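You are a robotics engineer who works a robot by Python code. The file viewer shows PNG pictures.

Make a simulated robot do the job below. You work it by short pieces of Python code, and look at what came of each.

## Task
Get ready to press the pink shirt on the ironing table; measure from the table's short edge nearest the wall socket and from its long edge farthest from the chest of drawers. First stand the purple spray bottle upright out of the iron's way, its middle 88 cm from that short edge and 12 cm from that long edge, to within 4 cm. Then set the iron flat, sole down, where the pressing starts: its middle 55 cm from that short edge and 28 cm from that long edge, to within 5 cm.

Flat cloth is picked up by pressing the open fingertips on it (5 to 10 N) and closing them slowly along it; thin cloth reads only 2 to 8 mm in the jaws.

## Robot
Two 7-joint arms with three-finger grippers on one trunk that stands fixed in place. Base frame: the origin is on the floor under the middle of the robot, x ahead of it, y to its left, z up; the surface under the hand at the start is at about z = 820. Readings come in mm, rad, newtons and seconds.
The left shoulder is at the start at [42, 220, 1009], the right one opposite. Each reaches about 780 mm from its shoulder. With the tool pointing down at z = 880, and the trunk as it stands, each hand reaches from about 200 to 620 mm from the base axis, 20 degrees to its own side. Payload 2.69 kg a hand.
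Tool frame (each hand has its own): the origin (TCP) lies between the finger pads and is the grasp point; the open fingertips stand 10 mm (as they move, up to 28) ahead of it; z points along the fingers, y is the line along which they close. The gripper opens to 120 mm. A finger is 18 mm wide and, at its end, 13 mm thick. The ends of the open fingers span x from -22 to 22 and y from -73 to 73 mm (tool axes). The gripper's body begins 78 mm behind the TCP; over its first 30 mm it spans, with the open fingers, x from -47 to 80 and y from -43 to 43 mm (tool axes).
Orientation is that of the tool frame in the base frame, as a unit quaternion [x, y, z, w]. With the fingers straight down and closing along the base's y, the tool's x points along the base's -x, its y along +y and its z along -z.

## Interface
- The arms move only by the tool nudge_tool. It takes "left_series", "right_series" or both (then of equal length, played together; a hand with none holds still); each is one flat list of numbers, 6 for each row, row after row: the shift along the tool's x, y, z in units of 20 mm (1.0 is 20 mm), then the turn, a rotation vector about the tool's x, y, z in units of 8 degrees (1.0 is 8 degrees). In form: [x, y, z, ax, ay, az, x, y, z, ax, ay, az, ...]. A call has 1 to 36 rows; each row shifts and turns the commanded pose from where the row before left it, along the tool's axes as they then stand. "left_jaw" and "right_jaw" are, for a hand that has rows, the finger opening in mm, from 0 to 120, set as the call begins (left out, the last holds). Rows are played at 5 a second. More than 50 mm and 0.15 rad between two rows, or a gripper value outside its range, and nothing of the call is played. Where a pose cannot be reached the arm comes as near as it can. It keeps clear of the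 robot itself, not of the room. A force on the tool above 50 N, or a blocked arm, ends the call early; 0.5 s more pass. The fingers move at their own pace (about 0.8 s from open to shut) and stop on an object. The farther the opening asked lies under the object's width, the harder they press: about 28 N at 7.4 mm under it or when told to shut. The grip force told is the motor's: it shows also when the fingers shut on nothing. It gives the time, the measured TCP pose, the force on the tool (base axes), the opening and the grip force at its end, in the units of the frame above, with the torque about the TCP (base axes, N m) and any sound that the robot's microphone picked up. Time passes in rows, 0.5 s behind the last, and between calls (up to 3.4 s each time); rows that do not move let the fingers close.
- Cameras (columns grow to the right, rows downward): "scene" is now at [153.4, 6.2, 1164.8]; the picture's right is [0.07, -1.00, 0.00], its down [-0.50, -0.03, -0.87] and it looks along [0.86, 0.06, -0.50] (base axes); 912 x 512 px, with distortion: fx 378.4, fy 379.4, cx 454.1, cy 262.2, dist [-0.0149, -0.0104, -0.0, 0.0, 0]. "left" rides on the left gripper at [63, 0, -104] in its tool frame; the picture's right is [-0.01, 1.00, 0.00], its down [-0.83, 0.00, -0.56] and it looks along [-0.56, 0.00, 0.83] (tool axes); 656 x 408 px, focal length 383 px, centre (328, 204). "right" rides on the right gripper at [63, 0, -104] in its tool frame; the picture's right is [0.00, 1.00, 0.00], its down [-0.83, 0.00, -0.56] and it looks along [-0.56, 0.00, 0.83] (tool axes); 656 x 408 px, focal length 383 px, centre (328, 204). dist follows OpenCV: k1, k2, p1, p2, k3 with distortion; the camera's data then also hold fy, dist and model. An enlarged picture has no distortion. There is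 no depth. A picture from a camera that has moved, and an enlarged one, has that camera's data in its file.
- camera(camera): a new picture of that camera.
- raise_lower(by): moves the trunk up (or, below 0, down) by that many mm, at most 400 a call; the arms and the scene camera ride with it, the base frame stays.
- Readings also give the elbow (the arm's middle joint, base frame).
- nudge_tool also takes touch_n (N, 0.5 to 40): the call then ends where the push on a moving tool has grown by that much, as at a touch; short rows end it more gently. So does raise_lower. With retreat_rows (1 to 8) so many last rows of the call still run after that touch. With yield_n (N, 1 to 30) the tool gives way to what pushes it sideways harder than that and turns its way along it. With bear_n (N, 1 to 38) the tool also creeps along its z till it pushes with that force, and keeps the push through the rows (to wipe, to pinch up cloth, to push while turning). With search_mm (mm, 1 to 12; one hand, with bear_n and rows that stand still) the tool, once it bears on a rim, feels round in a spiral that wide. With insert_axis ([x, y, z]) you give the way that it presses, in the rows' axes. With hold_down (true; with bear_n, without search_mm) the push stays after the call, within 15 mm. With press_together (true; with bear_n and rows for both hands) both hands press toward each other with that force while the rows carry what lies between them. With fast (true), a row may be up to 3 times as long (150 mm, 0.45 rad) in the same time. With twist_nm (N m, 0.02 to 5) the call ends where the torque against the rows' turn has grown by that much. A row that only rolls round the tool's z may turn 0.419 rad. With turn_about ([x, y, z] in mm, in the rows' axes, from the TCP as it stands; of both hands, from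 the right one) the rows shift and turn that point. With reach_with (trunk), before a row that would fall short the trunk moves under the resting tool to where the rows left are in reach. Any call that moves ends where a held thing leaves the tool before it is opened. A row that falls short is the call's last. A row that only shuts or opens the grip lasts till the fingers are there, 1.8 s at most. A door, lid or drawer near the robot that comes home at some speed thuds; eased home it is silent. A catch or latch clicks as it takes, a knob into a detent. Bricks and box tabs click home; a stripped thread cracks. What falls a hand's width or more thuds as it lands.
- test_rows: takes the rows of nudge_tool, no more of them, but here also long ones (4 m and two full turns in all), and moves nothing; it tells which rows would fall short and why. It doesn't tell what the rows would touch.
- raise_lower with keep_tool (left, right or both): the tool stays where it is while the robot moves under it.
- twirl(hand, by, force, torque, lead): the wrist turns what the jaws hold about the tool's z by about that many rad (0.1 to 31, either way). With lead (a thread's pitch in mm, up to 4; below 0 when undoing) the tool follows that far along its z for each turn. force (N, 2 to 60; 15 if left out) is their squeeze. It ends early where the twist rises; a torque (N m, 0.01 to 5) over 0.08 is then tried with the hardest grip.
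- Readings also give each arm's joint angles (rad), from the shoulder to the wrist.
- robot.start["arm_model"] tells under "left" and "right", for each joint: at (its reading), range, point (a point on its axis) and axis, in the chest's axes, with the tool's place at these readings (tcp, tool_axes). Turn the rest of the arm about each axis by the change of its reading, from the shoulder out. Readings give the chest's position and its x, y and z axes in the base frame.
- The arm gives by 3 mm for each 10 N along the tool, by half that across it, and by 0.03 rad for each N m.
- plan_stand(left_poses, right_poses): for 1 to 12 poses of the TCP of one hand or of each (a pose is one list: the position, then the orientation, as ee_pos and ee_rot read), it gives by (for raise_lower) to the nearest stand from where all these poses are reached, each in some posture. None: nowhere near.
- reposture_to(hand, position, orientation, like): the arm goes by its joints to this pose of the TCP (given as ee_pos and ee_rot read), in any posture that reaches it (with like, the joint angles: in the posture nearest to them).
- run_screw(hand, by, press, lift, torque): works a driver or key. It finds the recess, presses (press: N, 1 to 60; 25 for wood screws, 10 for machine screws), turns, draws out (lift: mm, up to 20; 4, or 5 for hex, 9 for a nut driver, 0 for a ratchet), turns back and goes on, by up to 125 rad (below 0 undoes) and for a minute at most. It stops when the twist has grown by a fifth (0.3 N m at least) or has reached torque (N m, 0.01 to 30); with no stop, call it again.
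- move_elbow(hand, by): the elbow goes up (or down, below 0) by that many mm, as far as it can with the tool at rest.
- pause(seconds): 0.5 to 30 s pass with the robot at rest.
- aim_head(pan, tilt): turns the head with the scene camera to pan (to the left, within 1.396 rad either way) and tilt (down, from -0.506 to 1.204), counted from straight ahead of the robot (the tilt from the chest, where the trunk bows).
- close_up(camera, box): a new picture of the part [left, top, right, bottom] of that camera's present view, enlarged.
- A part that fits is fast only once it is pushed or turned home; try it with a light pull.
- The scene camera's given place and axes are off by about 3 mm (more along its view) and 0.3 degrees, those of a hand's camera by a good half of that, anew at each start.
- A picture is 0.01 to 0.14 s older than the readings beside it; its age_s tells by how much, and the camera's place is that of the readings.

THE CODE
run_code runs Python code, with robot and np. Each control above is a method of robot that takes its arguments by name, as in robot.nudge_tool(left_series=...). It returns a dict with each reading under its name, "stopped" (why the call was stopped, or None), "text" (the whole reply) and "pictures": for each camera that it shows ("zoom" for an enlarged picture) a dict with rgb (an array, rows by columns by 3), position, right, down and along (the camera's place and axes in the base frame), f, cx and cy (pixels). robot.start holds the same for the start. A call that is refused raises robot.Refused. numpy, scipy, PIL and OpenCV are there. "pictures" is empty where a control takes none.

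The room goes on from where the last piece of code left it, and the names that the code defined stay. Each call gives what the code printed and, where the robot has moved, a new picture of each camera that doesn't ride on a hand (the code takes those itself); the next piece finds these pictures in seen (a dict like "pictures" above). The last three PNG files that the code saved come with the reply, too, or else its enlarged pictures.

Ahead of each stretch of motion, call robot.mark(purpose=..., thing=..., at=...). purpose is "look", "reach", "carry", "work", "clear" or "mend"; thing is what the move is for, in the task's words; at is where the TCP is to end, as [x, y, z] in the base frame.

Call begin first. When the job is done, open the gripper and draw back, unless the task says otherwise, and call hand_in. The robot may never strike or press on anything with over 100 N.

Request:
begin()

```text
The code runs in /workdir/runs/start0.
time_s: 0.0
left_ee_pos: [357.7, 259.2, 1073.5]
left_ee_rot: [-0.001, 1.0, 0.0, 0.001]
left_wrist_force: [0.1, -0.3, -0.1]
left_torque: [0.01, -0.01, 0.04]
left_opening: 120.1
left_gripper_force: 0.1
left_joint angles: [2.955, 0.831, 1.187, 1.62, 2.244, 1.925, -2.361]
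left_elbow: [166.2, 417.9, 1182.7]
right_ee_pos: [338.5, -59.7, 1119.9]
right_ee_rot: [0.001, 1.0, 0.0, 0.0]
right_wrist_force: [-0.4, -0.5, -0.2]
right_torque: [0.0, -0.04, 0.02]
right_opening: 120.0
right_gripper_force: 0.1
right_joint angles: [2.96, 0.279, 1.309, 1.353, -0.641, -1.833, 1.072]
right_elbow: [202.0, -276.5, 1245.5]
trunk travel left (down, up): [-376.0, 62.0]
chest position: [23.8, -0.3, 1015.2]
chest axes: [[0.9275, -0.0002, -0.3738], [0.0002, 1.0, 0.0], [0.3738, -0.0001, 0.9275]]
head pan, tilt: [0.07, 0.525]
at 0 s; pictures: scene
```

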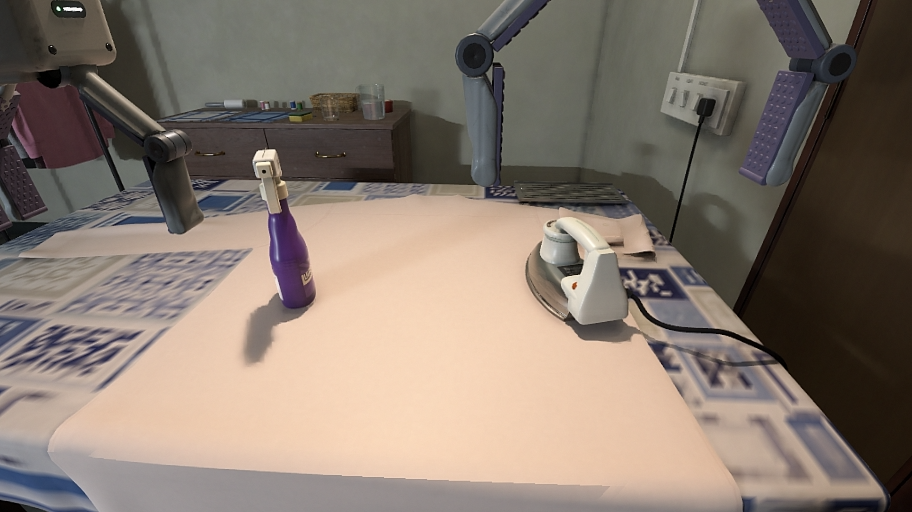

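```python
print(robot.start.keys())
print(robot.start['text'])
print(robot.start['arm_model'])
from PIL import Image
p=robot.start['pictures']['scene']
print({k:v for k,v in p.items() if k!='rgb'})
Image.fromarray(p['rgb']).resize((1824,1024),Image.LANCZOS).save('s0.png')
for c in ['left','right']:
    r=robot.camera(camera=c)
    q=r['pictures'][c]
    print({k:v for k,v in q.items() if k!='rgb'})
    Image.fromarray(q['rgb']).save(c+'0.png')
    globals()['p_'+c+'0']=q
p_s0=p
```

```text
dict_keys(['stopped', 'text', 'time_s', 'left_ee_pos', 'left_ee_rot', 'left_wrist_force', 'left_torque', 'left_opening', 'left_gripper_force', 'left_joint angles', 'left_elbow', 'right_ee_pos', 'right_ee_rot', 'right_wrist_force', 'right_torque', 'right_opening', 'right_gripper_force', 'right_joint angles', 'right_elbow', 'trunk travel left (down, up)', 'chest position', 'chest axes', 'head pan, tilt', 'pictures', 'arm_model'])
time_s: 0.0
left_ee_pos: [357.7, 259.2, 1073.5]
left_ee_rot: [-0.001, 1.0, 0.0, 0.001]
left_wrist_force: [0.1, -0.3, -0.1]
left_torque: [0.01, -0.01, 0.04]
left_opening: 120.1
left_gripper_force: 0.1
left_joint angles: [2.955, 0.831, 1.187, 1.62, 2.244, 1.925, -2.361]
left_elbow: [166.2, 417.9, 1182.7]
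right_ee_pos: [338.5, -59.7, 1119.9]
right_ee_rot: [0.001, 1.0, 0.0, 0.0]
right_wrist_force: [-0.4, -0.5, -0.2]
right_torque: [0.0, -0.04, 0.02]
right_opening: 120.0
right_gripper_force: 0.1
right_joint angles: [2.96, 0.279, 1.309, 1.353, -0.641, -1.833, 1.072]
right_elbow: [202.0, -276.5, 1245.5]
trunk travel left (down, up): [-376.0, 62.0]
chest position: [23.8, -0.3, 1015.2]
chest axes: [[0.9275, -0.0002, -0.3738], [0.0002, 1.0, 0.0], [0.3738, -0.0001, 0.9275]]
head pan, tilt: [0.07, 0.525]
{'left': {'at': [2.95484, 0.8313, 1.18682, 1.62019, 2.24449, 1.9244, -2.36073], 'range': [[-1.15192, 2.96706], [-0.40143, 2.56563], [-2.56563, 2.56563], [0.03491, 2.51327], [-2.86234, 2.86234], [-2.00713, 2.00713], [-3.00197, 3.00197]], 'point': [[20.0, 154.2, 0.0], [20.0, 220.2, 0.0], [30.9, 284.8, 57.9], [70.5, 417.7, 209.9], [116.7, 380.9, 278.5], [206.0, 260.1, 382.7], [226.6, 260.1, 331.7]], 'axis': [[0.0, -1.0, 0.0], [-0.9826, 0.0, 0.1857], [-0.1251, -0.7388, -0.6622], [0.8597, 0.2525, -0.4441], [-0.4885, 0.6605, -0.5701], [0.6531, 0.7101, 0.2631], [-0.3737, 0.0, 0.9276]], 'slides': [False, False, False, False, False, False, False], 'tcp': [288.4, 260.1, 178.3], 'tool_axes': [[-0.9276, 0.0002, -0.3737], [0.0002, 1.0, 0.0001], [0.3737, 0.0, -0.9276]]}, 'right': {'at': [2.96008, 0.2796, 1.30952, 1.35315, -0.64123, -1.83294, 1.07146], 'range': [[-1.15192, 2.96706], [-0.40143, 2.56563], [-2.56563, 2.56563], [0.03491, 2.51327], [-2.86234, 2.86234], [-2.00713, 2.00713], [-3.00197, 3.00197]], 'point': [[20.0, -154.2, 0.0], [20.0, -220.2, 0.0], [35.2, -244.3, 82.6], [79.1, -274.3, 281.4], [110.7, -214.8, 341.9], [171.4, -60.0, 417.7], [192.1, -59.9, 366.7]], 'axis': [[0.0, -1.0, 0.0], [0.9836, 0.0, -0.1806], [0.1736, -0.276, 0.9453], [-0.9373, 0.2482, 0.2446], [0.3325, 0.847, 0.4147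], [0.8134, -0.4801, 0.3283], [0.3747, 0.0008, -0.9272]], 'slides': [False, False, False, False, False, False, False], 'tcp': [254.0, -59.8, 213.3], 'tool_axes': [[-0.9272, 0.0015, -0.3747], [0.0011, 1.0, 0.0013], [0.3747, 0.0008, -0.9272]]}}
{'position': array([ 153.4,    6.2, 1164.8]), 'right': array([ 0.0687, -0.9976,  0.    ]), 'down': array([-0.5001, -0.0344, -0.8653]), 'along': array([ 0.8633,  0.0594, -0.5013]), 'f': 378.4, 'cx': 454.1, 'cy': 262.2, 'fy': 379.4, 'dist': array([-0.0149, -0.0104, -0.    ,  0.    ,  0.    ]), 'model': 'radial', 'age_s': 0.036}
{'position': array([ 294.5,  260.2, 1177.5]), 'right': array([ 3.5e-03,  1.0e+00, -1.0e-04]), 'down': array([ 0.8306, -0.0029,  0.5569]), 'along': array([ 0.5568, -0.0021, -0.8306]), 'f': 382.6, 'cx': 328.0, 'cy': 204.0, 'age_s': 0.023}
{'position': array([ 275.3,  -60.6, 1222.5]), 'right': array([-0.004,  1.   ,  0.002]), 'down': array([0.8308, 0.0022, 0.5567]), 'along': array([ 0.5565,  0.0039, -0.8308]), 'f': 382.6, 'cx': 328.0, 'cy': 204.0, 'age_s': 0.039}
at 0 s; pictures: s0.png, left0.png, right0.png
```

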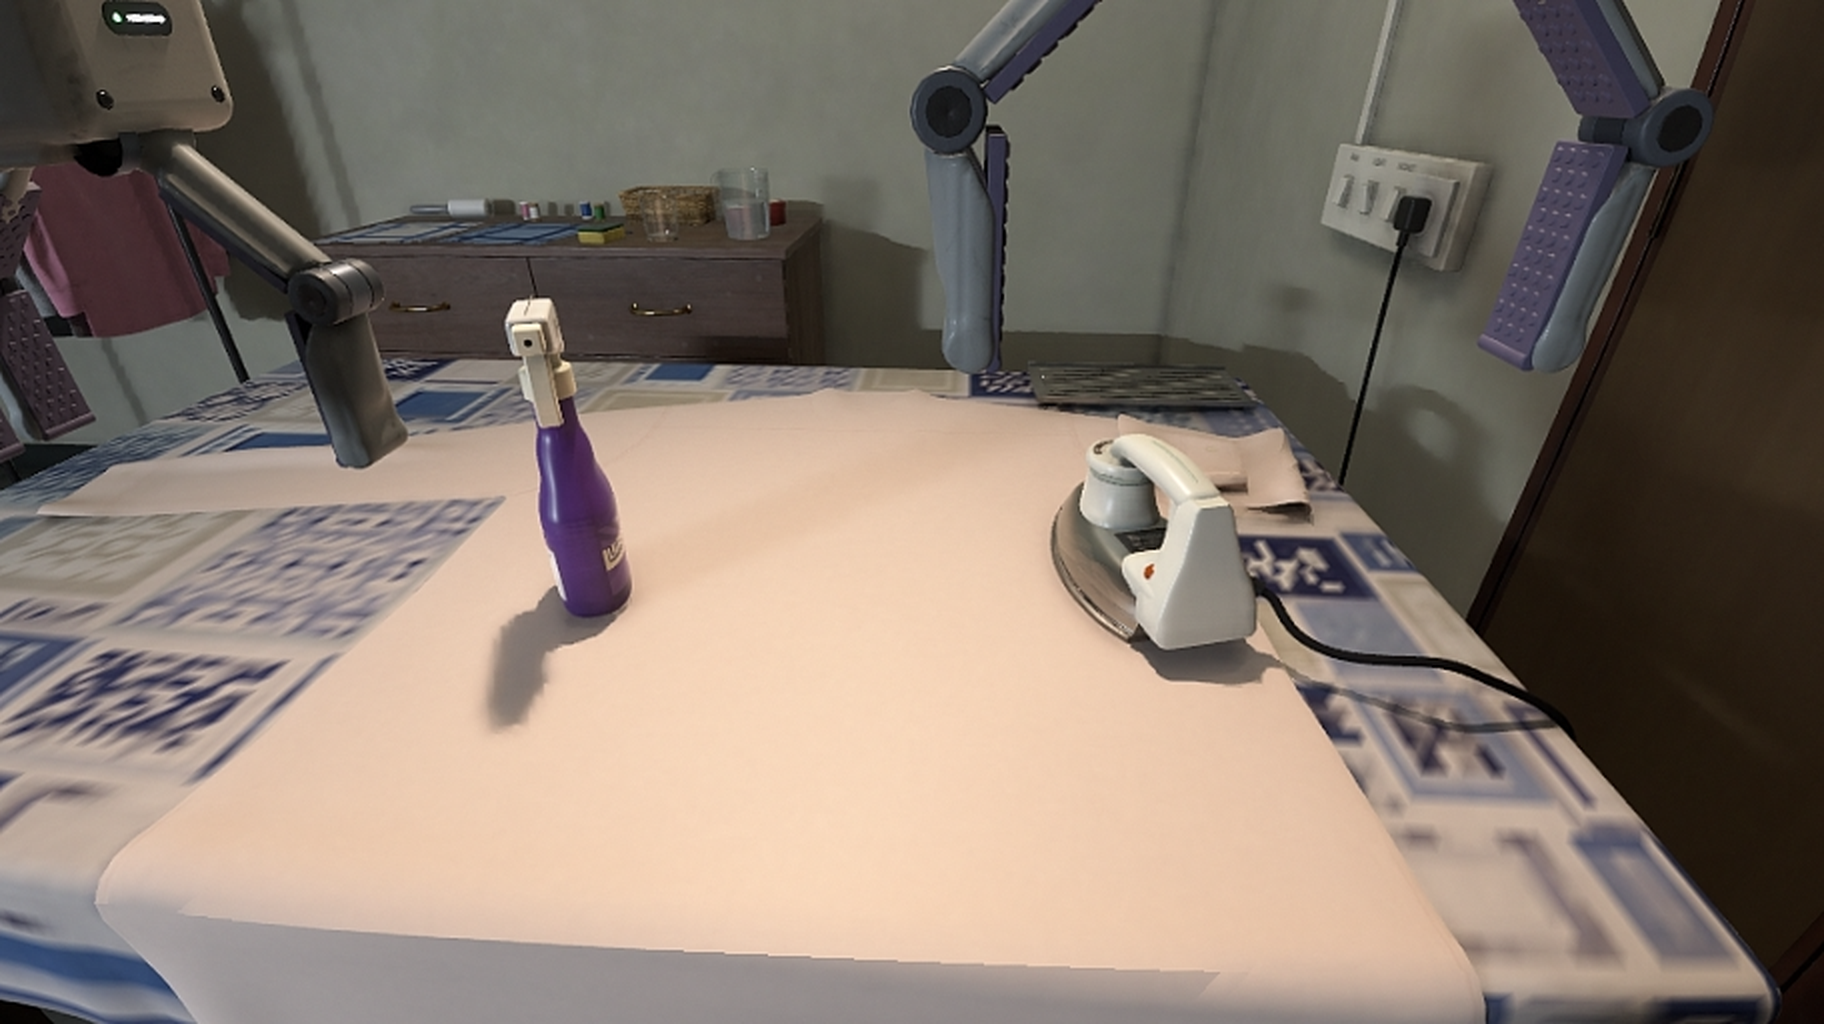

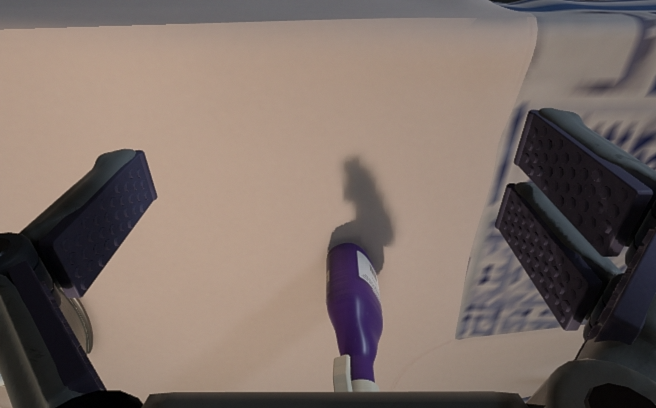

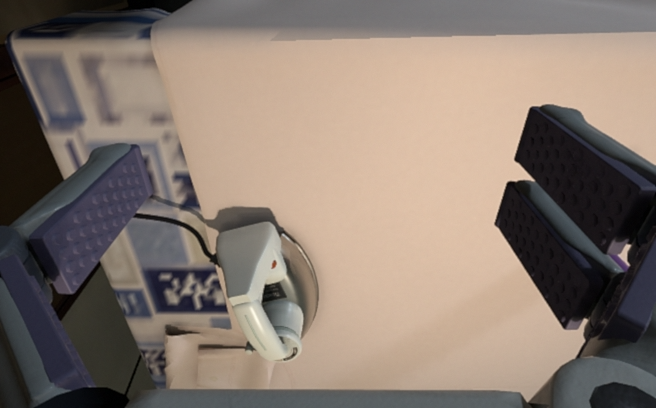

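```python
import cv2
from scipy.spatial.transform import Rotation as Rot
def ray(p,u,v):
    fx=p['f'];fy=p.get('fy',fx)
    if 'dist' in p and p['dist'] is not None and np.any(p['dist']):
        K=np.array([[fx,0,p['cx']],[0,fy,p['cy']],[0,0,1]])
        x,y=cv2.undistortPoints(np.array([[[u,v]]],float),K,np.array(p['dist'],float))[0,0]
    else:
        x=(u-p['cx'])/fx;y=(v-p['cy'])/fy
    d=x*np.array(p['right'])+y*np.array(p['down'])+np.array(p['along'])
    return np.array(p['position'],float),d/np.linalg.norm(d)
def onz(p,u,v,z=820):
    o,d=ray(p,u,v);return o+d*(z-o[2])/d[2]
def proj(p,P):
    P=np.array(P,float)-p['position']
    x=P@p['right']/(P@p['along']);y=P@p['down']/(P@p['along'])
    if 'dist' in p and p['dist'] is not None:
        k=p['dist'];r2=x*x+y*y;s=1+k[0]*r2+k[1]*r2*r2;x*=s;y*=s
    return np.array([p['cx']+p['f']*x,p['cy']+p.get('fy',p['f'])*y])
def tri(*obs):
    A=np.zeros((3,3));b=np.zeros(3);L=[]
    for p,u,v in obs:
        o,d=ray(p,u,v);M=np.eye(3)-np.outer(d,d);A+=M;b+=M@o;L.append((o,M))
    X=np.linalg.solve(A,b)
    return X.round(1),[round(float(np.linalg.norm(M@(X-o))),1) for o,M in L]
def zoom(cam,box,name):
    r=robot.close_up(camera=cam,box=box)
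    q=r['pictures']['zoom'];Image.fromarray(q['rgb']).save(name+'.png');print(name,q['rgb'].shape,{k:v for k,v in q.items() if k!='rgb'});return q
z_iron_s=zoom('scene',[500,195,680,345],'z_iron_s')
z_iron_r=zoom('right',[170,195,370,385],'z_iron_r')
z_bot_s=zoom('scene',[200,135,380,325],'z_bot_s')
```

```text
z_iron_s (514, 912, 3) {'position': array([ 153.4,    6.2, 1164.8]), 'right': array([ 0.0687, -0.9976,  0.    ]), 'down': array([-0.5001, -0.0344, -0.8653]), 'along': array([ 0.8633,  0.0594, -0.5013]), 'f': 1289.3, 'cx': -10.4, 'cy': 229.9, 'age_s': 0.036}
z_iron_r (408, 656, 3) {'position': array([ 275.3,  -60.6, 1222.5]), 'right': array([-0.004,  1.   ,  0.002]), 'down': array([0.8308, 0.0022, 0.5567]), 'along': array([ 0.5565,  0.0039, -0.8308]), 'f': 821.5, 'cx': 452.5, 'cy': 19.3, 'age_s': 0.039}
z_bot_s (514, 912, 3) {'position': array([ 153.4,    6.2, 1164.8]), 'right': array([ 0.0687, -0.9976,  0.    ]), 'down': array([-0.5001, -0.0344, -0.8653]), 'along': array([ 0.8633,  0.0594, -0.5013]), 'f': 1014.4, 'cx': 900.0, 'cy': 344.1, 'age_s': 0.036}
at 0 s; pictures: z_iron_s.png, z_iron_r.png, z_bot_s.png
```

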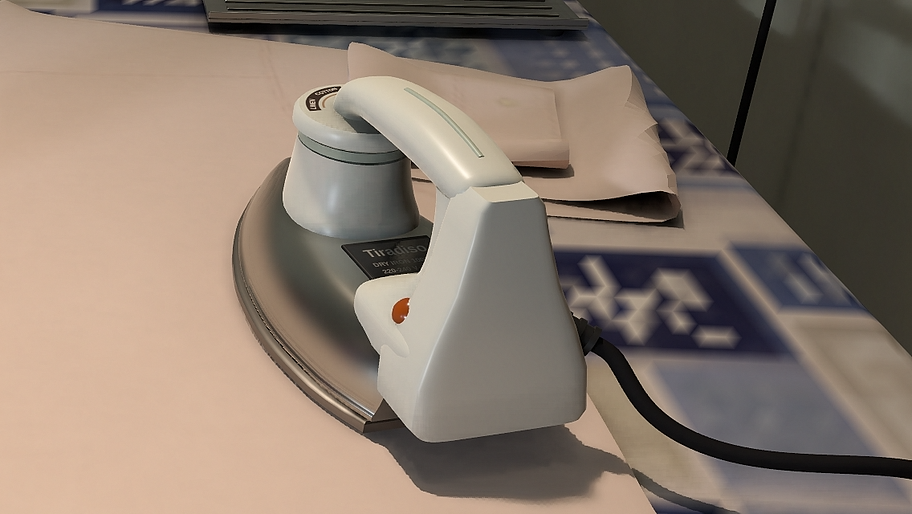

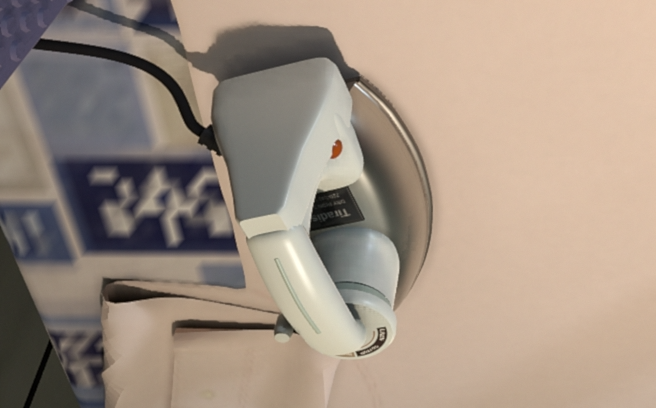

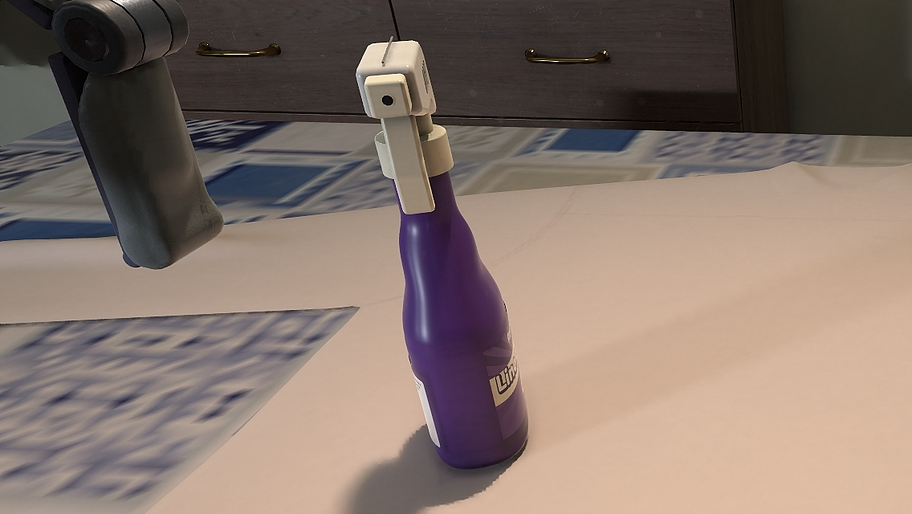

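```python
def projN(p,P):
    P=P-p['position'];w=P@p['along']
    x=P@p['right']/w;y=P@p['down']/w
    if 'dist' in p and p['dist'] is not None:
        k=p['dist'];r2=x*x+y*y;s=1+k[0]*r2+k[1]*r2*r2
        s=np.where(r2>2.5,100,s);x=x*s;y=y*s
    u=p['cx']+p['f']*x;v=p['cy']+p.get('fy',p['f'])*y
    u=np.where(w>0,u,-1000)
    return u,v
def ortho(p,z=820,xr=(150,1350),yr=(-500,1000),s=1.0,grid=100):
    xs=np.arange(xr[1],xr[0],-1/s);ys=np.arange(yr[1],yr[0],-1/s)
    X,Y=np.meshgrid(xs,ys,indexing='ij')
    u,v=projN(p,np.stack([X,Y,np.full_like(X,z)],-1))
    im=cv2.remap(np.ascontiguousarray(p['rgb']),u.astype(np.float32),v.astype(np.float32),cv2.INTER_LINEAR)
    for x in range(int(np.ceil(xr[0]/grid)*grid),xr[1],grid):
        r=int((xr[1]-x)*s);cv2.line(im,(0,r),(im.shape[1],r),(0,255,0),1);cv2.putText(im,str(x),(2,r-2),0,0.45,(255,0,0),1)
    for y in range(int(np.ceil(yr[0]/grid)*grid),yr[1],grid):
        c=int((yr[1]-y)*s);cv2.line(im,(c,0),(c,im.shape[0]),(0,255,0),1);cv2.putText(im,str(y),(c+2,12),0,0.45,(255,0,0),1)
    return im
Image.fromarray(ortho(p_s0)).save('o_s.png')
Image.fromarray(ortho(p_right0,xr=(150,900))).save('o_r.png')
Image.fromarray(ortho(p_left0,xr=(150,900))).save('o_l.png')
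```

```text
at 0 s; pictures: o_s.png, o_r.png, o_l.png
```

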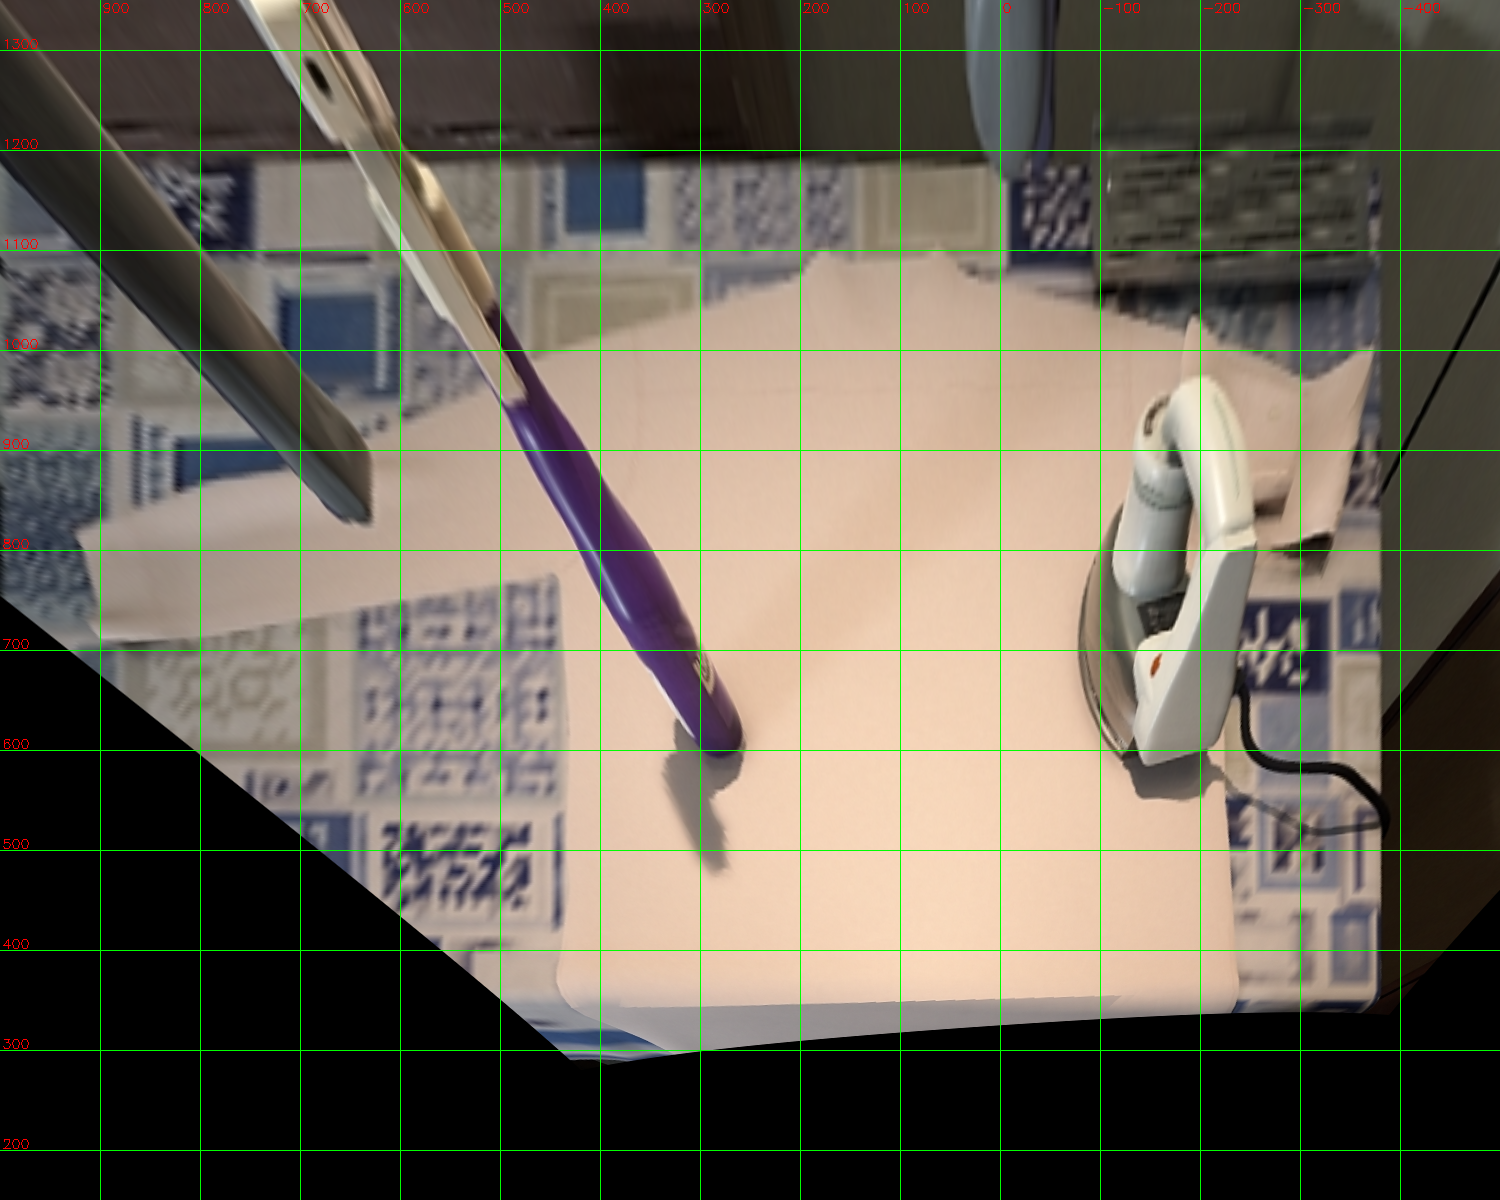

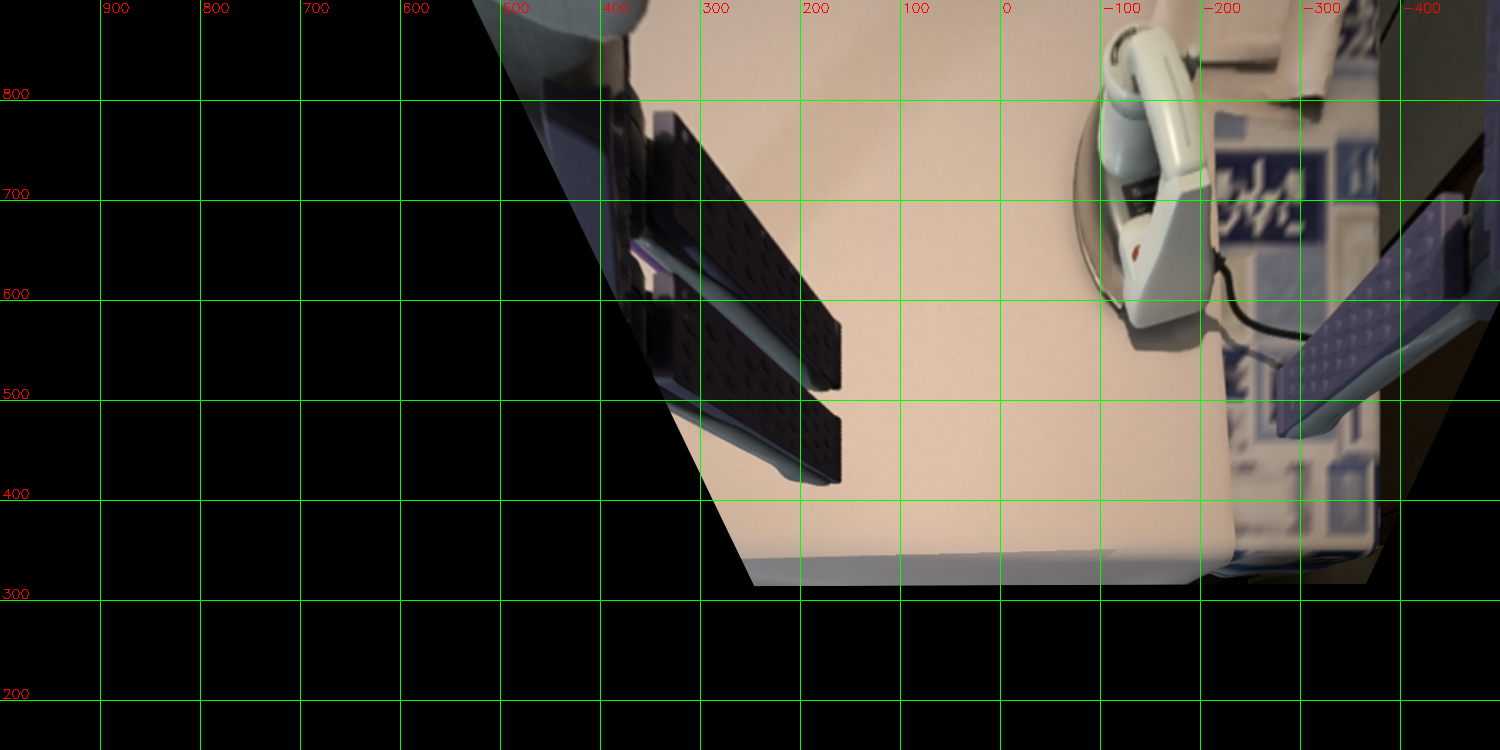

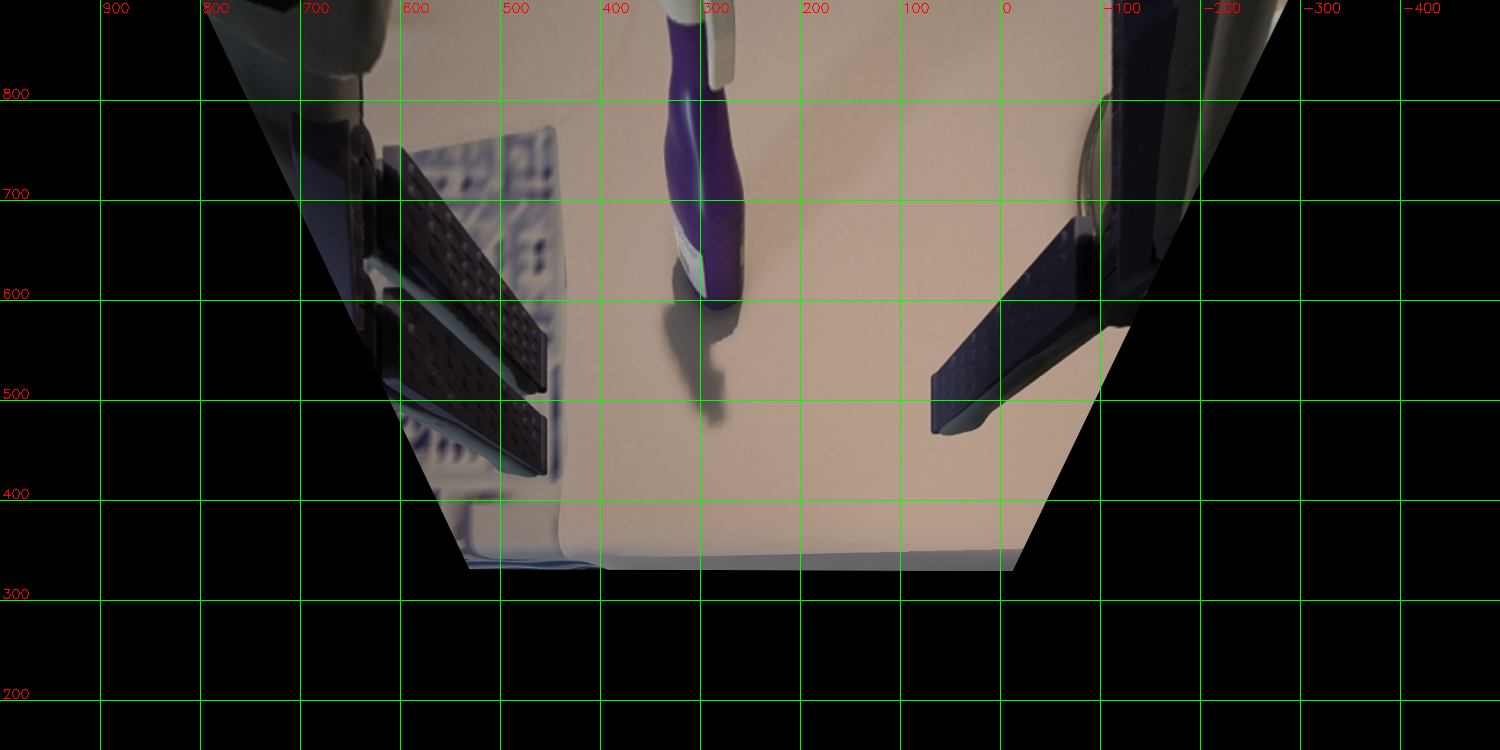

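```python
z_c_s=zoom('scene',[700,400,912,512],'z_c_s')
z_c_r=zoom('right',[0,0,200,124],'z_c_r')
z_c_l=zoom('left',[456,0,656,124],'z_c_l')
```

```text
z_c_s (514, 912, 3) {'position': array([ 153.4,    6.2, 1164.8]), 'right': array([ 0.0687, -0.9976,  0.    ]), 'down': array([-0.5001, -0.0344, -0.8653]), 'along': array([ 0.8633,  0.0594, -0.5013]), 'f': 1362.0, 'cx': -895.8, 'cy': -485.4, 'age_s': 0.036}
z_c_r (408, 656, 3) {'position': array([ 275.3,  -60.6, 1222.5]), 'right': array([-0.004,  1.   ,  0.002]), 'down': array([0.8308, 0.0022, 0.5567]), 'along': array([ 0.5565,  0.0039, -0.8308]), 'f': 1254.8, 'cx': 1075.8, 'cy': 669.1, 'age_s': 0.039}
z_c_l (408, 656, 3) {'position': array([ 294.5,  260.2, 1177.5]), 'right': array([ 3.5e-03,  1.0e+00, -1.0e-04]), 'down': array([ 0.8306, -0.0029,  0.5569]), 'along': array([ 0.5568, -0.0021, -0.8306]), 'f': 1254.8, 'cx': -419.8, 'cy': 669.1, 'age_s': 0.023}
at 0 s; pictures: z_c_s.png, z_c_r.png, z_c_l.png
```

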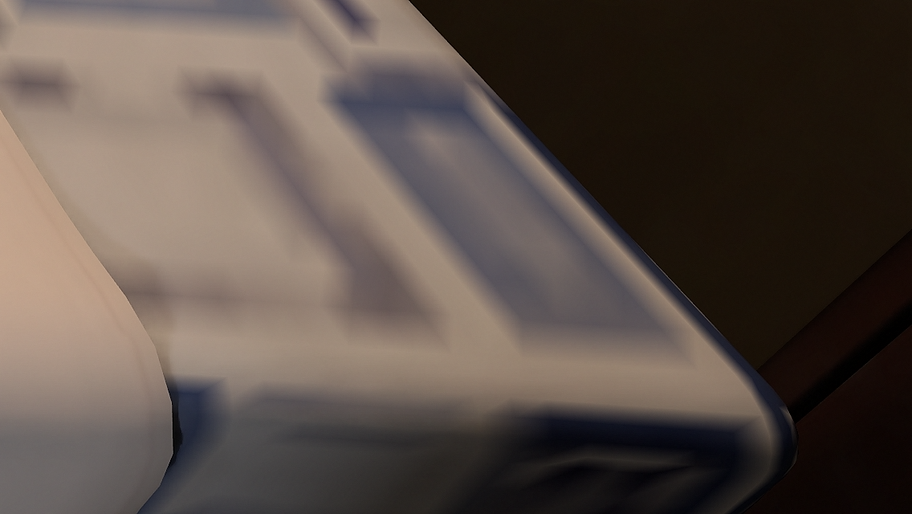

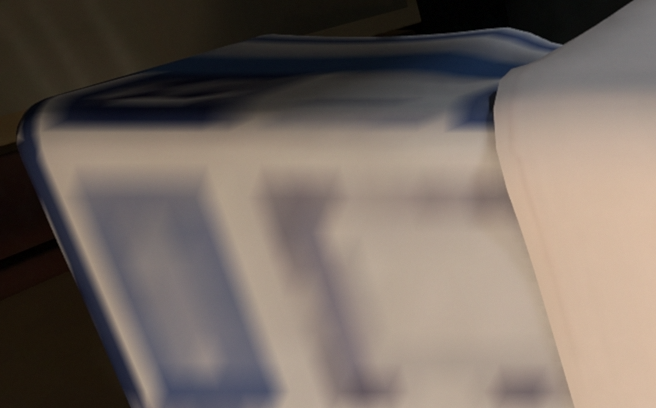

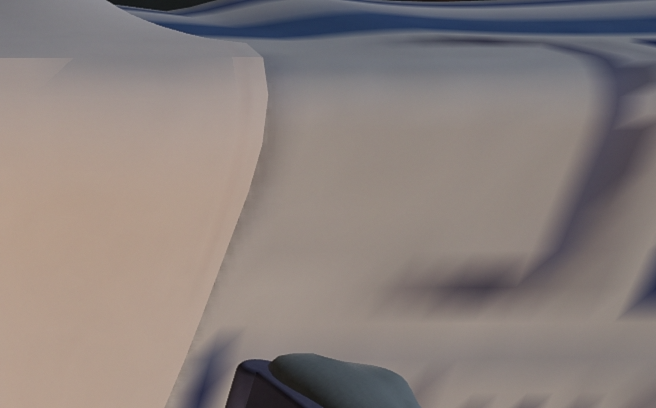

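```python
print('corner',tri((z_c_s,790,440),(z_c_r,22,125)))
print('dark patch corner',tri((z_c_s,757,420),(z_c_r,48,126)))
print('dark patch left',tri((z_c_s,505,410),(z_c_r,235,123)))
print('shirt edge',tri((z_c_s,172,455),(z_c_r,497,85)))
print('top pattern',tri((z_c_s,690,362),(z_c_r,78,172)), tri((z_c_s,440,340),(z_c_r,255,172)))
print('armpit',tri((z_bot_s,359,307),(p_left0,456.5,339)))
print('iron sole corner',tri((z_iron_s,364,432),(z_iron_r,358,72)))
print('iron lamp',tri((z_iron_s,401,311),(z_iron_r,337,149)))
print('stripe rear',tri((z_iron_s,481,156),(z_iron_r,277,259)))
print('stripe front',tri((z_iron_s,408,89),(z_iron_r,319,333)))
print('back top L',tri((z_iron_s,488,203),(z_iron_r,277,214)))
print('back top R',tri((z_iron_s,538,196),(z_iron_r,240,221)))
print('handle rear top L',tri((z_iron_s,473,187),(z_iron_r,285,229)))
print('handle rear top R',tri((z_iron_s,523,181),(z_iron_r,246,237)))
print('back bottom L',tri((z_iron_s,420,438),(z_iron_r,328,59)))
print('back bottom R',tri((z_iron_s,582,415),(z_iron_r,217,84)))
print('cord',tri((z_iron_s,596,345),(z_iron_r,203,135)))
z1=zoom('scene',[235,140,305,225],'z1')
z2=zoom('left',[280,225,440,400],'z2')
z3=zoom('scene',[250,235,335,320],'z3')
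```

```text
corner (array([ 351.3, -382.1,  811.1]), [0.9, 0.9])
dark patch corner (array([ 349.4, -366.3,  822.1]), [1.2, 1.2])
dark patch left (array([ 348.8, -311.5,  819.9]), [1.0, 1.0])
shirt edge (array([ 340.2, -236.2,  806.7]), [1.0, 1.0])
top pattern (array([ 362.5, -363.4,  821.6]), [1.2, 1.2]) (array([ 362.9, -307.9,  822.3]), [0.3, 0.3])
armpit (array([788.5, 452.6, 810.7]), [1.1, 1.1])
iron sole corner (array([ 574. , -115.9,  832.5]), [1.0, 1.0])
iron lamp (array([ 589. , -124.8,  882.3]), [2.2, 2.2])
stripe rear (array([ 610.9, -150.5,  940.6]), [2.2, 2.2])
stripe front (array([ 667.5, -133.8,  943.6]), [2.6, 2.6])
back top L (array([ 586.4, -148.6,  933.1]), [1.7, 1.7])
back top R (array([ 589.3, -167.2,  935.2]), [1.7, 1.7])
handle rear top L (array([ 595.4, -145.2,  934.9]), [1.6, 1.6])
handle rear top R (array([ 601.8, -165.7,  934.7]), [1.4, 1.4])
back bottom L (array([ 552.7, -130.6,  847.8]), [1.5, 1.5])
back bottom R (array([ 569.7, -196.1,  849.2]), [1.8, 1.8])
cord (array([ 591.8, -203.8,  867.8]), [2.5, 2.5])
z1 (514, 912, 3) {'position': array([ 153.4,    6.2, 1164.8]), 'right': array([ 0.0687, -0.9976,  0.    ]), 'down': array([-0.5001, -0.0344, -0.8653]), 'along': array([ 0.8633,  0.0594, -0.5013]), 'f': 2267.9, 'cx': 1566.4, 'cy': 737.0, 'age_s': 0.036}
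z2 (408, 656, 3) {'position': array([ 294.5,  260.2, 1177.5]), 'right': array([ 3.5e-03,  1.0e+00, -1.0e-04]), 'down': array([ 0.8306, -0.0029,  0.5569]), 'along': array([ 0.5568, -0.0021, -0.8306]), 'f': 891.9, 'cx': 253.4, 'cy': -49.0, 'age_s': 0.023}
z3 (514, 912, 3) {'position': array([ 153.4,    6.2, 1164.8]), 'right': array([ 0.0687, -0.9976,  0.    ]), 'down': array([-0.5001, -0.0344, -0.8653]), 'along': array([ 0.8633,  0.0594, -0.5013]), 'f': 2280.0, 'cx': 1434.1, 'cy': 164.2, 'age_s': 0.036}
at 0 s; pictures: z1.png, z2.png, z3.png
```

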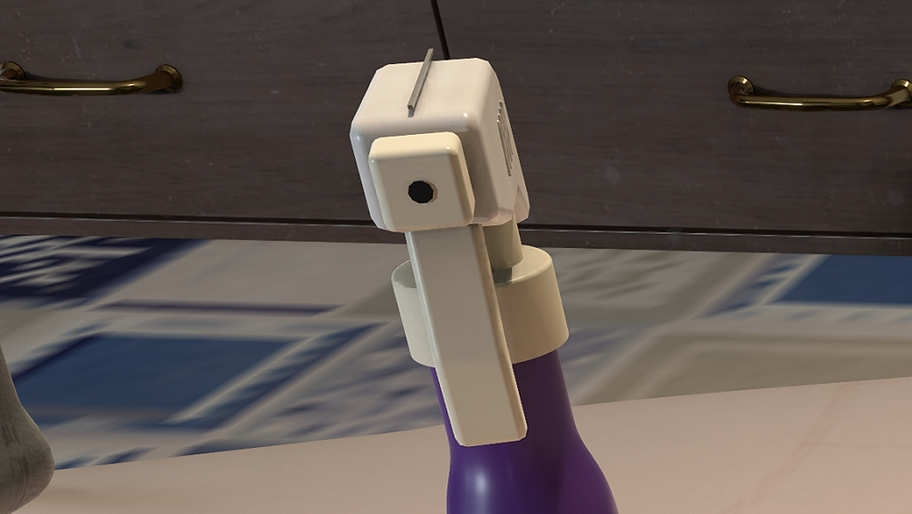

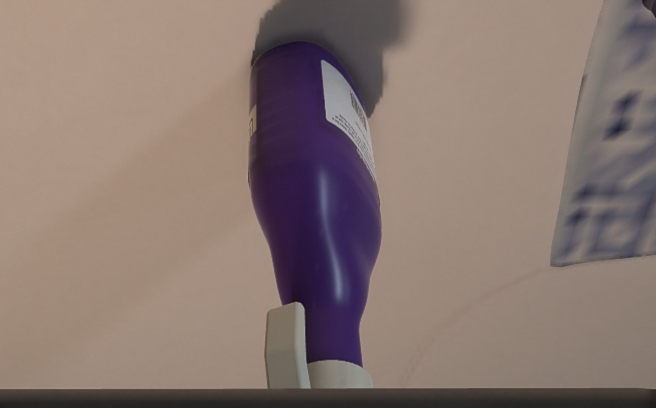

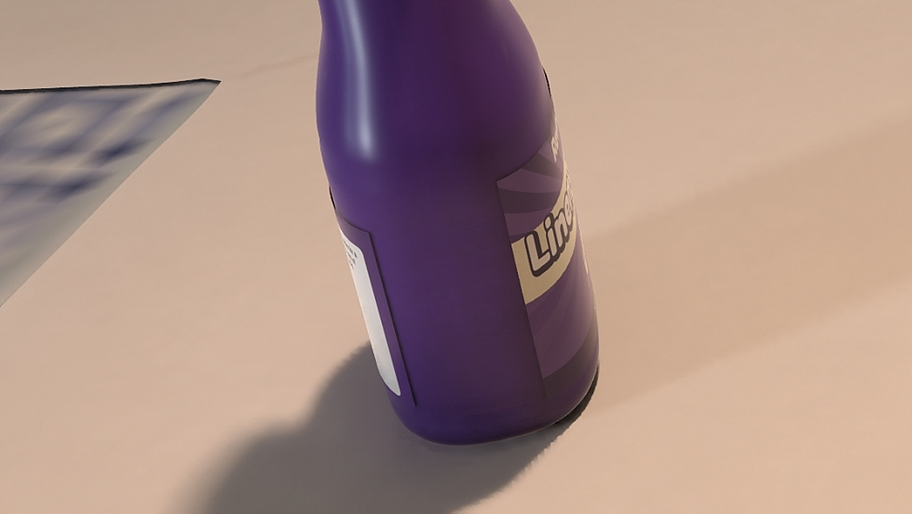

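```python
print('trigger tip L(+y)',tri((z1,462,445),(z2,300,302)))
print('trigger tip R(-y)',tri((z1,522,437),(z2,269,311)))
print('label bottom corner',tri((z3,398,394),(z2,323,60)))
print('label top corner',tri((z3,361,251),(z2,327,118)))
print('band top',tri((z3,511,243),(z2,256,130)))
print('band bot',tri((z3,526,304),(z2,256,103)))
print('armpit',tri((z3,220,81),(z2,551,266)))
for uv in [(400,425),(430,441),(470,446),(520,438),(565,418),(590,390),(598,362)]:
    print('s',onz(z3,*uv,822).round())
for uv in [(252,65),(270,48),(298,41),(325,50),(350,78)]:
    print('l',onz(z2,*uv,822).round())
# silhouettes: azimuth lines
def az(p,u,v):
    o,d=ray(p,u,v);return np.degrees(np.arctan2(d[1],d[0])), np.degrees(np.arcsin(d[2]))
for uv in [(320,10),(516,10),(316,100),(552,100),(332,200),(575,190),(360,310),(595,290),(388,400),(599,350)]:
    print('s',uv,az(z3,*uv))
for uv in [(250,70),(248,170),(252,200),(273,260),(283,300),(365,110),(378,190),(381,235),(370,280),(360,330),(362,360)]:
    print('l',uv,az(z2,*uv))
for uv in [(392,280),(551,262),(411,355),(569,332),(421,191),(430,60),(351,130),(480,120)]:
    print('s1',uv,az(z1,*uv))
```

```text
trigger tip L(+y) (array([592. , 276.4, 972.7]), [0.9, 0.9])
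trigger tip R(-y) (array([596.3, 264.8, 973.3]), [0.7, 0.7])
label bottom corner (array([594. , 294.1, 832. ]), [0.9, 0.9])
label top corner (array([593.7, 293.2, 874. ]), [1.1, 1.1])
band top (array([602. , 260. , 872.9]), [0.7, 0.7])
band bot (array([601.6, 260. , 855.2]), [0.9, 0.9])
armpit (array([787.3, 451. , 811.5]), [0.9, 0.9])
s [596. 296. 822.]
s [590. 286. 822.]
s [589. 275. 822.]
s [593. 264. 822.]
s [602. 256. 822.]
s [614. 255. 822.]
s [626. 257. 822.]
l [605. 258. 822.]
l [593. 268. 822.]
l [589. 282. 822.]
l [595. 296. 822.]
l [614. 310. 822.]
s (320, 10) (np.float64(32.455153697408704), np.float64(-23.396024978016975))
s (516, 10) (np.float64(28.058335737892868), np.float64(-24.199342900930603))
s (316, 100) (np.float64(33.080491999779774), np.float64(-25.34521081585263))
s (552, 100) (np.float64(27.681238148745837), np.float64(-26.40030434749916))
s (332, 200) (np.float64(33.34702343481685), np.float64(-27.61409149470831))
s (575, 190) (np.float64(27.603986741428542), np.float64(-28.56957381582629))
s (360, 310) (np.float64(33.41758626525175), np.float64(-30.178948102639158))
s (595, 290) (np.float64(27.653605456220685), np.float64(-30.967495700004363))
s (388, 400) (np.float64(33.35918747268797), np.float64(-32.31673711778443))
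s (599, 350) (np.float64(27.888596294871558), np.float64(-32.36762772321037))
l (250, 70) (np.float64(-0.5405810963596854), np.float64(-48.56282383530419))
l (248, 170) (np.float64(-0.667774099966171), np.float64(-42.365893359378525))
l (252, 200) (np.float64(-0.325407148399213), np.float64(-40.56366114022211))
l (273, 260) (np.float64(1.2798835646857047), np.float64(-37.04422917449336))
l (283, 300) (np.float64(1.9451782993088154), np.float64(-34.77277080692492))
l (365, 110) (np.float64(9.85370726030106), np.float64(-45.6121605838247))
l (378, 190) (np.float64(9.951101502699936), np.float64(-40.714538835133915))
l (381, 235) (np.float64(9.671021470932445), np.float64(-38.0845537768825))
l (370, 280) (np.float64(8.40196948811364), np.float64(-35.607322544499944))
l (360, 330) (np.float64(7.274752652498648), np.float64(-32.91636802228868))
l (362, 360) (np.float64(7.1892446753854005), np.float64(-31.3146230957351))
s1 (392, 280) (np.float64(32.12119477008154), np.float64(-16.605219481269174))
s1 (551, 262) (np.float64(28.70512805488897), np.float64(-16.673821120548215))
s1 (411, 355) (np.float64(32.144896534794704), np.float64(-18.257786637621816))
s1 (569, 332) (np.float64(28.665665932114276), np.float64(-18.25630166488945))
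s1 (421, 191) (np.float64(31.057631532762475), np.float64(-14.813642051594288))
s1 (430, 60) (np.float64(30.210601432028827), np.float64(-12.116386121031299))
s1 (351, 130) (np.float64(32.13505187807441), np.float64(-13.37744246780534))
s1 (480, 120) (np.float64(29.493417518653754), np.float64(-13.466877991991872))
at 0 s; pictures: none, as the robot has not moved
```

```python
def zq(cam,box):
    return robot.close_up(camera=cam,box=box)['pictures']['zoom']
def match(pa,pb,pts,h=22,z=820,sr=14):
    out=[]
    for (x,y) in pts:
        def patch(p,hh):
            xs=np.arange(x-hh,x+hh+.01,.5);ys=np.arange(y-hh,y+hh+.01,.5)
            X,Y=np.meshgrid(xs,ys,indexing='ij');u,v=projN(p,np.stack([X,Y,np.full_like(X,z)],-1))
            g=cv2.cvtColor(np.ascontiguousarray(p['rgb']),cv2.COLOR_RGB2GRAY).astype(np.float32)
            return cv2.GaussianBlur(cv2.remap(g,u.astype(np.float32),v.astype(np.float32),cv2.INTER_CUBIC),(0,0),2)
        a=patch(pa,h);b=patch(pb,h+sr)
        m=cv2.matchTemplate(b,a,cv2.TM_CCOEFF_NORMED);_,s,_,l=cv2.minMaxLoc(m)
        dx=l[1]/2-sr;dy=l[0]/2-sr
        print((x,y),dx,dy,round(s,2))
        if s>0.85: out.append(((pa,*proj(pa,[x,y,z])),(pb,*proj(pb,[x+dx,y+dy,z]))))
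    return out
mr=match(p_s0,p_right0,[(385,-345),(385,-300),(425,-345),(425,-300),(430,-262),(680,-255),(720,-255),(690,-300),(730,-300),(735,-345),(660,-320),(490,-255)])
ml=match(p_s0,p_left0,[(395,500),(400,470),(640,470),(680,470),(720,470),(720,510),(690,510),(730,540),(600,462)])
```

```text
(385, -345) -1.0 3.0 1.0
(385, -300) -1.5 3.0 1.0
(425, -345) -1.0 3.0 1.0
(425, -300) -1.0 3.0 1.0
(430, -262) -1.5 3.0 1.0
(680, -255) -0.5 3.0 0.92
(720, -255) -0.5 4.0 0.89
(690, -300) -0.5 3.5 1.0
(730, -300) -0.5 3.5 1.0
(735, -345) -0.5 3.5 1.0
(660, -320) -0.5 3.5 1.0
(490, -255) -1.0 3.0 1.0
(395, 500) -2.0 1.5 1.0
(400, 470) -2.0 2.0 0.99
(640, 470) -1.5 3.0 0.99
(680, 470) -2.0 3.5 0.99
(720, 470) -1.5 3.5 0.99
(720, 510) -2.0 3.5 0.99
(690, 510) -1.0 2.0 0.96
(730, 540) -1.5 2.5 0.95
(600, 462) 0.5 1.0 0.61
at 0 s; pictures: none, as the robot has not moved
```

```python
from scipy.optimize import least_squares
def corr(p,c):
    M=np.array([p['right'],p['down'],p['along']]).T
    M2=M@Rot.from_rotvec(c[:3]).as_matrix()
    q=dict(p);q['right'],q['down'],q['along']=M2.T;q['position']=p['position']+M@c[3:6];return q
def res(v):
    cs,cl,cr,z=v[:6],v[6:12],v[12:18],820+v[18]
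    r=[]
    for M,c in((mr,cr),(ml,cl)):
        for a,b in M:
            r+=list((onz(corr(a[0],cs),*a[1:],z)-onz(corr(b[0],c),*b[1:],z))[:2]/0.5)
    a=np.radians(.3)/1.5
    r+=list(cs[:3]/a)+list(cs[3:]/np.array([2,2,3.5]))+list(cl[:3]/a/.6)+list(cl[3:]/1.4)+list(cr[:3]/a/.6)+list(cr[3:]/1.4)+[v[18]/5]
    return np.array(r)
s=least_squares(res,np.zeros(19),x_scale=[.003]*3+[2]*3+[.003]*3+[2]*3+[.003]*3+[2]*3+[2]);v=s.x
CS,CL,CR=v[:6],v[6:12],v[12:18];ZT=820+v[18]
print(np.degrees(CS[:3]),CS[3:],np.degrees(CL[:3]),CL[3:],np.degrees(CR[:3]),CR[3:],ZT,s.cost)
S=lambda p:corr(p,CS);Lc=lambda p:corr(p,CL);Rc=lambda p:corr(p,CR)
a,b=S(z_iron_s),Rc(z_iron_r)
for n,u1,u2 in [('sole corner',(364,432),(358,72)),('lamp',(401,311),(337,149)),('stripe rear',(481,156),(277,259)),('stripe front',(408,89),(319,333)),('backtopL',(488,203),(277,214)),('backtopR',(538,196),(240,221)),('hrL',(473,187),(285,229)),('hrR',(523,181),(246,237)),('bbL',(420,438),(328,59)),('bbR',(582,415),(217,84)),('cord',(596,345),(203,135))]:
    print(n,tri((a,*u1),(b,*u2)))
print('corner',tri((S(z_c_s),790,440),(Rc(z_c_r),22,125)))
print('dark patch corner',tri((S(z_c_s),757,420),(Rc(z_c_r),48,126)))
print('shirt edge',tri((S(z_c_s),172,455),(Rc(z_c_r),497,85)))
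print('trigger tip L(+y)',tri((S(z1),462,445),(Lc(z2),300,302)))
print('trigger tip R(-y)',tri((S(z1),522,437),(Lc(z2),269,311)))
print('label bottom corner',tri((S(z3),398,394),(Lc(z2),323,60)))
print('armpit',tri((S(z3),220,81),(Lc(z2),551,266)))
z4=zoom('scene',[525,205,635,290],'z4')
z5=zoom('right',[215,285,325,370],'z5')
z6=zoom('left',[30,250,170,390],'z6')
```

```text
[ 0.07358364 -0.08788828 -0.06748833] [-1.84167738  0.78375116 -1.18538385] [0.00789119 0.0129852  0.02056149] [-0.35897348 -0.00660042 -0.48228484] [-0.0251588  -0.05171031  0.00139155] [-0.52108963  0.46143135  0.55251755] 820.5558981489605 8.622797550615203
sole corner (array([ 579.4, -116.5,  827.3]), [0.2, 0.2])
lamp (array([ 594.6, -125.5,  878. ]), [0.9, 0.9])
stripe rear (array([ 616.2, -151.3,  937.6]), [0.9, 0.9])
stripe front (array([ 674.1, -134.5,  940.3]), [1.2, 1.2])
backtopL (array([ 591.3, -149.4,  929.9]), [0.5, 0.5])
backtopR (array([ 594. , -168.2,  932.2]), [0.5, 0.5])
hrL (array([ 600.5, -146. ,  931.7]), [0.4, 0.4])
hrR (array([ 606.7, -166.6,  931.8]), [0.2, 0.2])
bbL (array([ 557.8, -131.5,  843. ]), [0.3, 0.3])
bbR (array([ 574.4, -197.6,  845. ]), [0.6, 0.6])
cord (array([ 596.7, -205.3,  864. ]), [1.3, 1.3])
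corner (array([ 353.1, -385.5,  807.1]), [0.2, 0.2])
dark patch corner (array([ 351.2, -369.5,  818.1]), [0.5, 0.5])
shirt edge (array([ 342.2, -238.7,  801.2]), [0.2, 0.2])
trigger tip L(+y) (array([586.6, 276.1, 975.6]), [0.0, 0.0])
trigger tip R(-y) (array([590.8, 264.7, 976.2]), [0.2, 0.2])
label bottom corner (array([589.6, 293.9, 835.7]), [0.1, 0.1])
armpit (array([778.3, 448. , 817.2]), [0.2, 0.2])
z4 (514, 912, 3) {'position': array([ 153.4,    6.2, 1164.8]), 'right': array([ 0.0687, -0.9976,  0.    ]), 'down': array([-0.5001, -0.0344, -0.8653]), 'along': array([ 0.8633,  0.0594, -0.5013]), 'f': 2284.8, 'cx': -306.9, 'cy': 345.8, 'age_s': 0.036}
z5 (408, 656, 3) {'position': array([ 275.3,  -60.6, 1222.5]), 'right': array([-0.004,  1.   ,  0.002]), 'down': array([0.8308, 0.0022, 0.5567]), 'along': array([ 0.5565,  0.0039, -0.8308]), 'f': 1836.3, 'cx': 606.4, 'cy': -388.8, 'age_s': 0.039}
z6 (408, 656, 3) {'position': array([ 294.5,  260.2, 1177.5]), 'right': array([ 3.5e-03,  1.0e+00, -1.0e-04]), 'down': array([ 0.8306, -0.0029,  0.5569]), 'along': array([ 0.5568, -0.0021, -0.8306]), 'f': 1114.9, 'cx': 955.9, 'cy': -134.1, 'age_s': 0.023}
at 0 s; pictures: z4.png, z5.png, z6.png
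```

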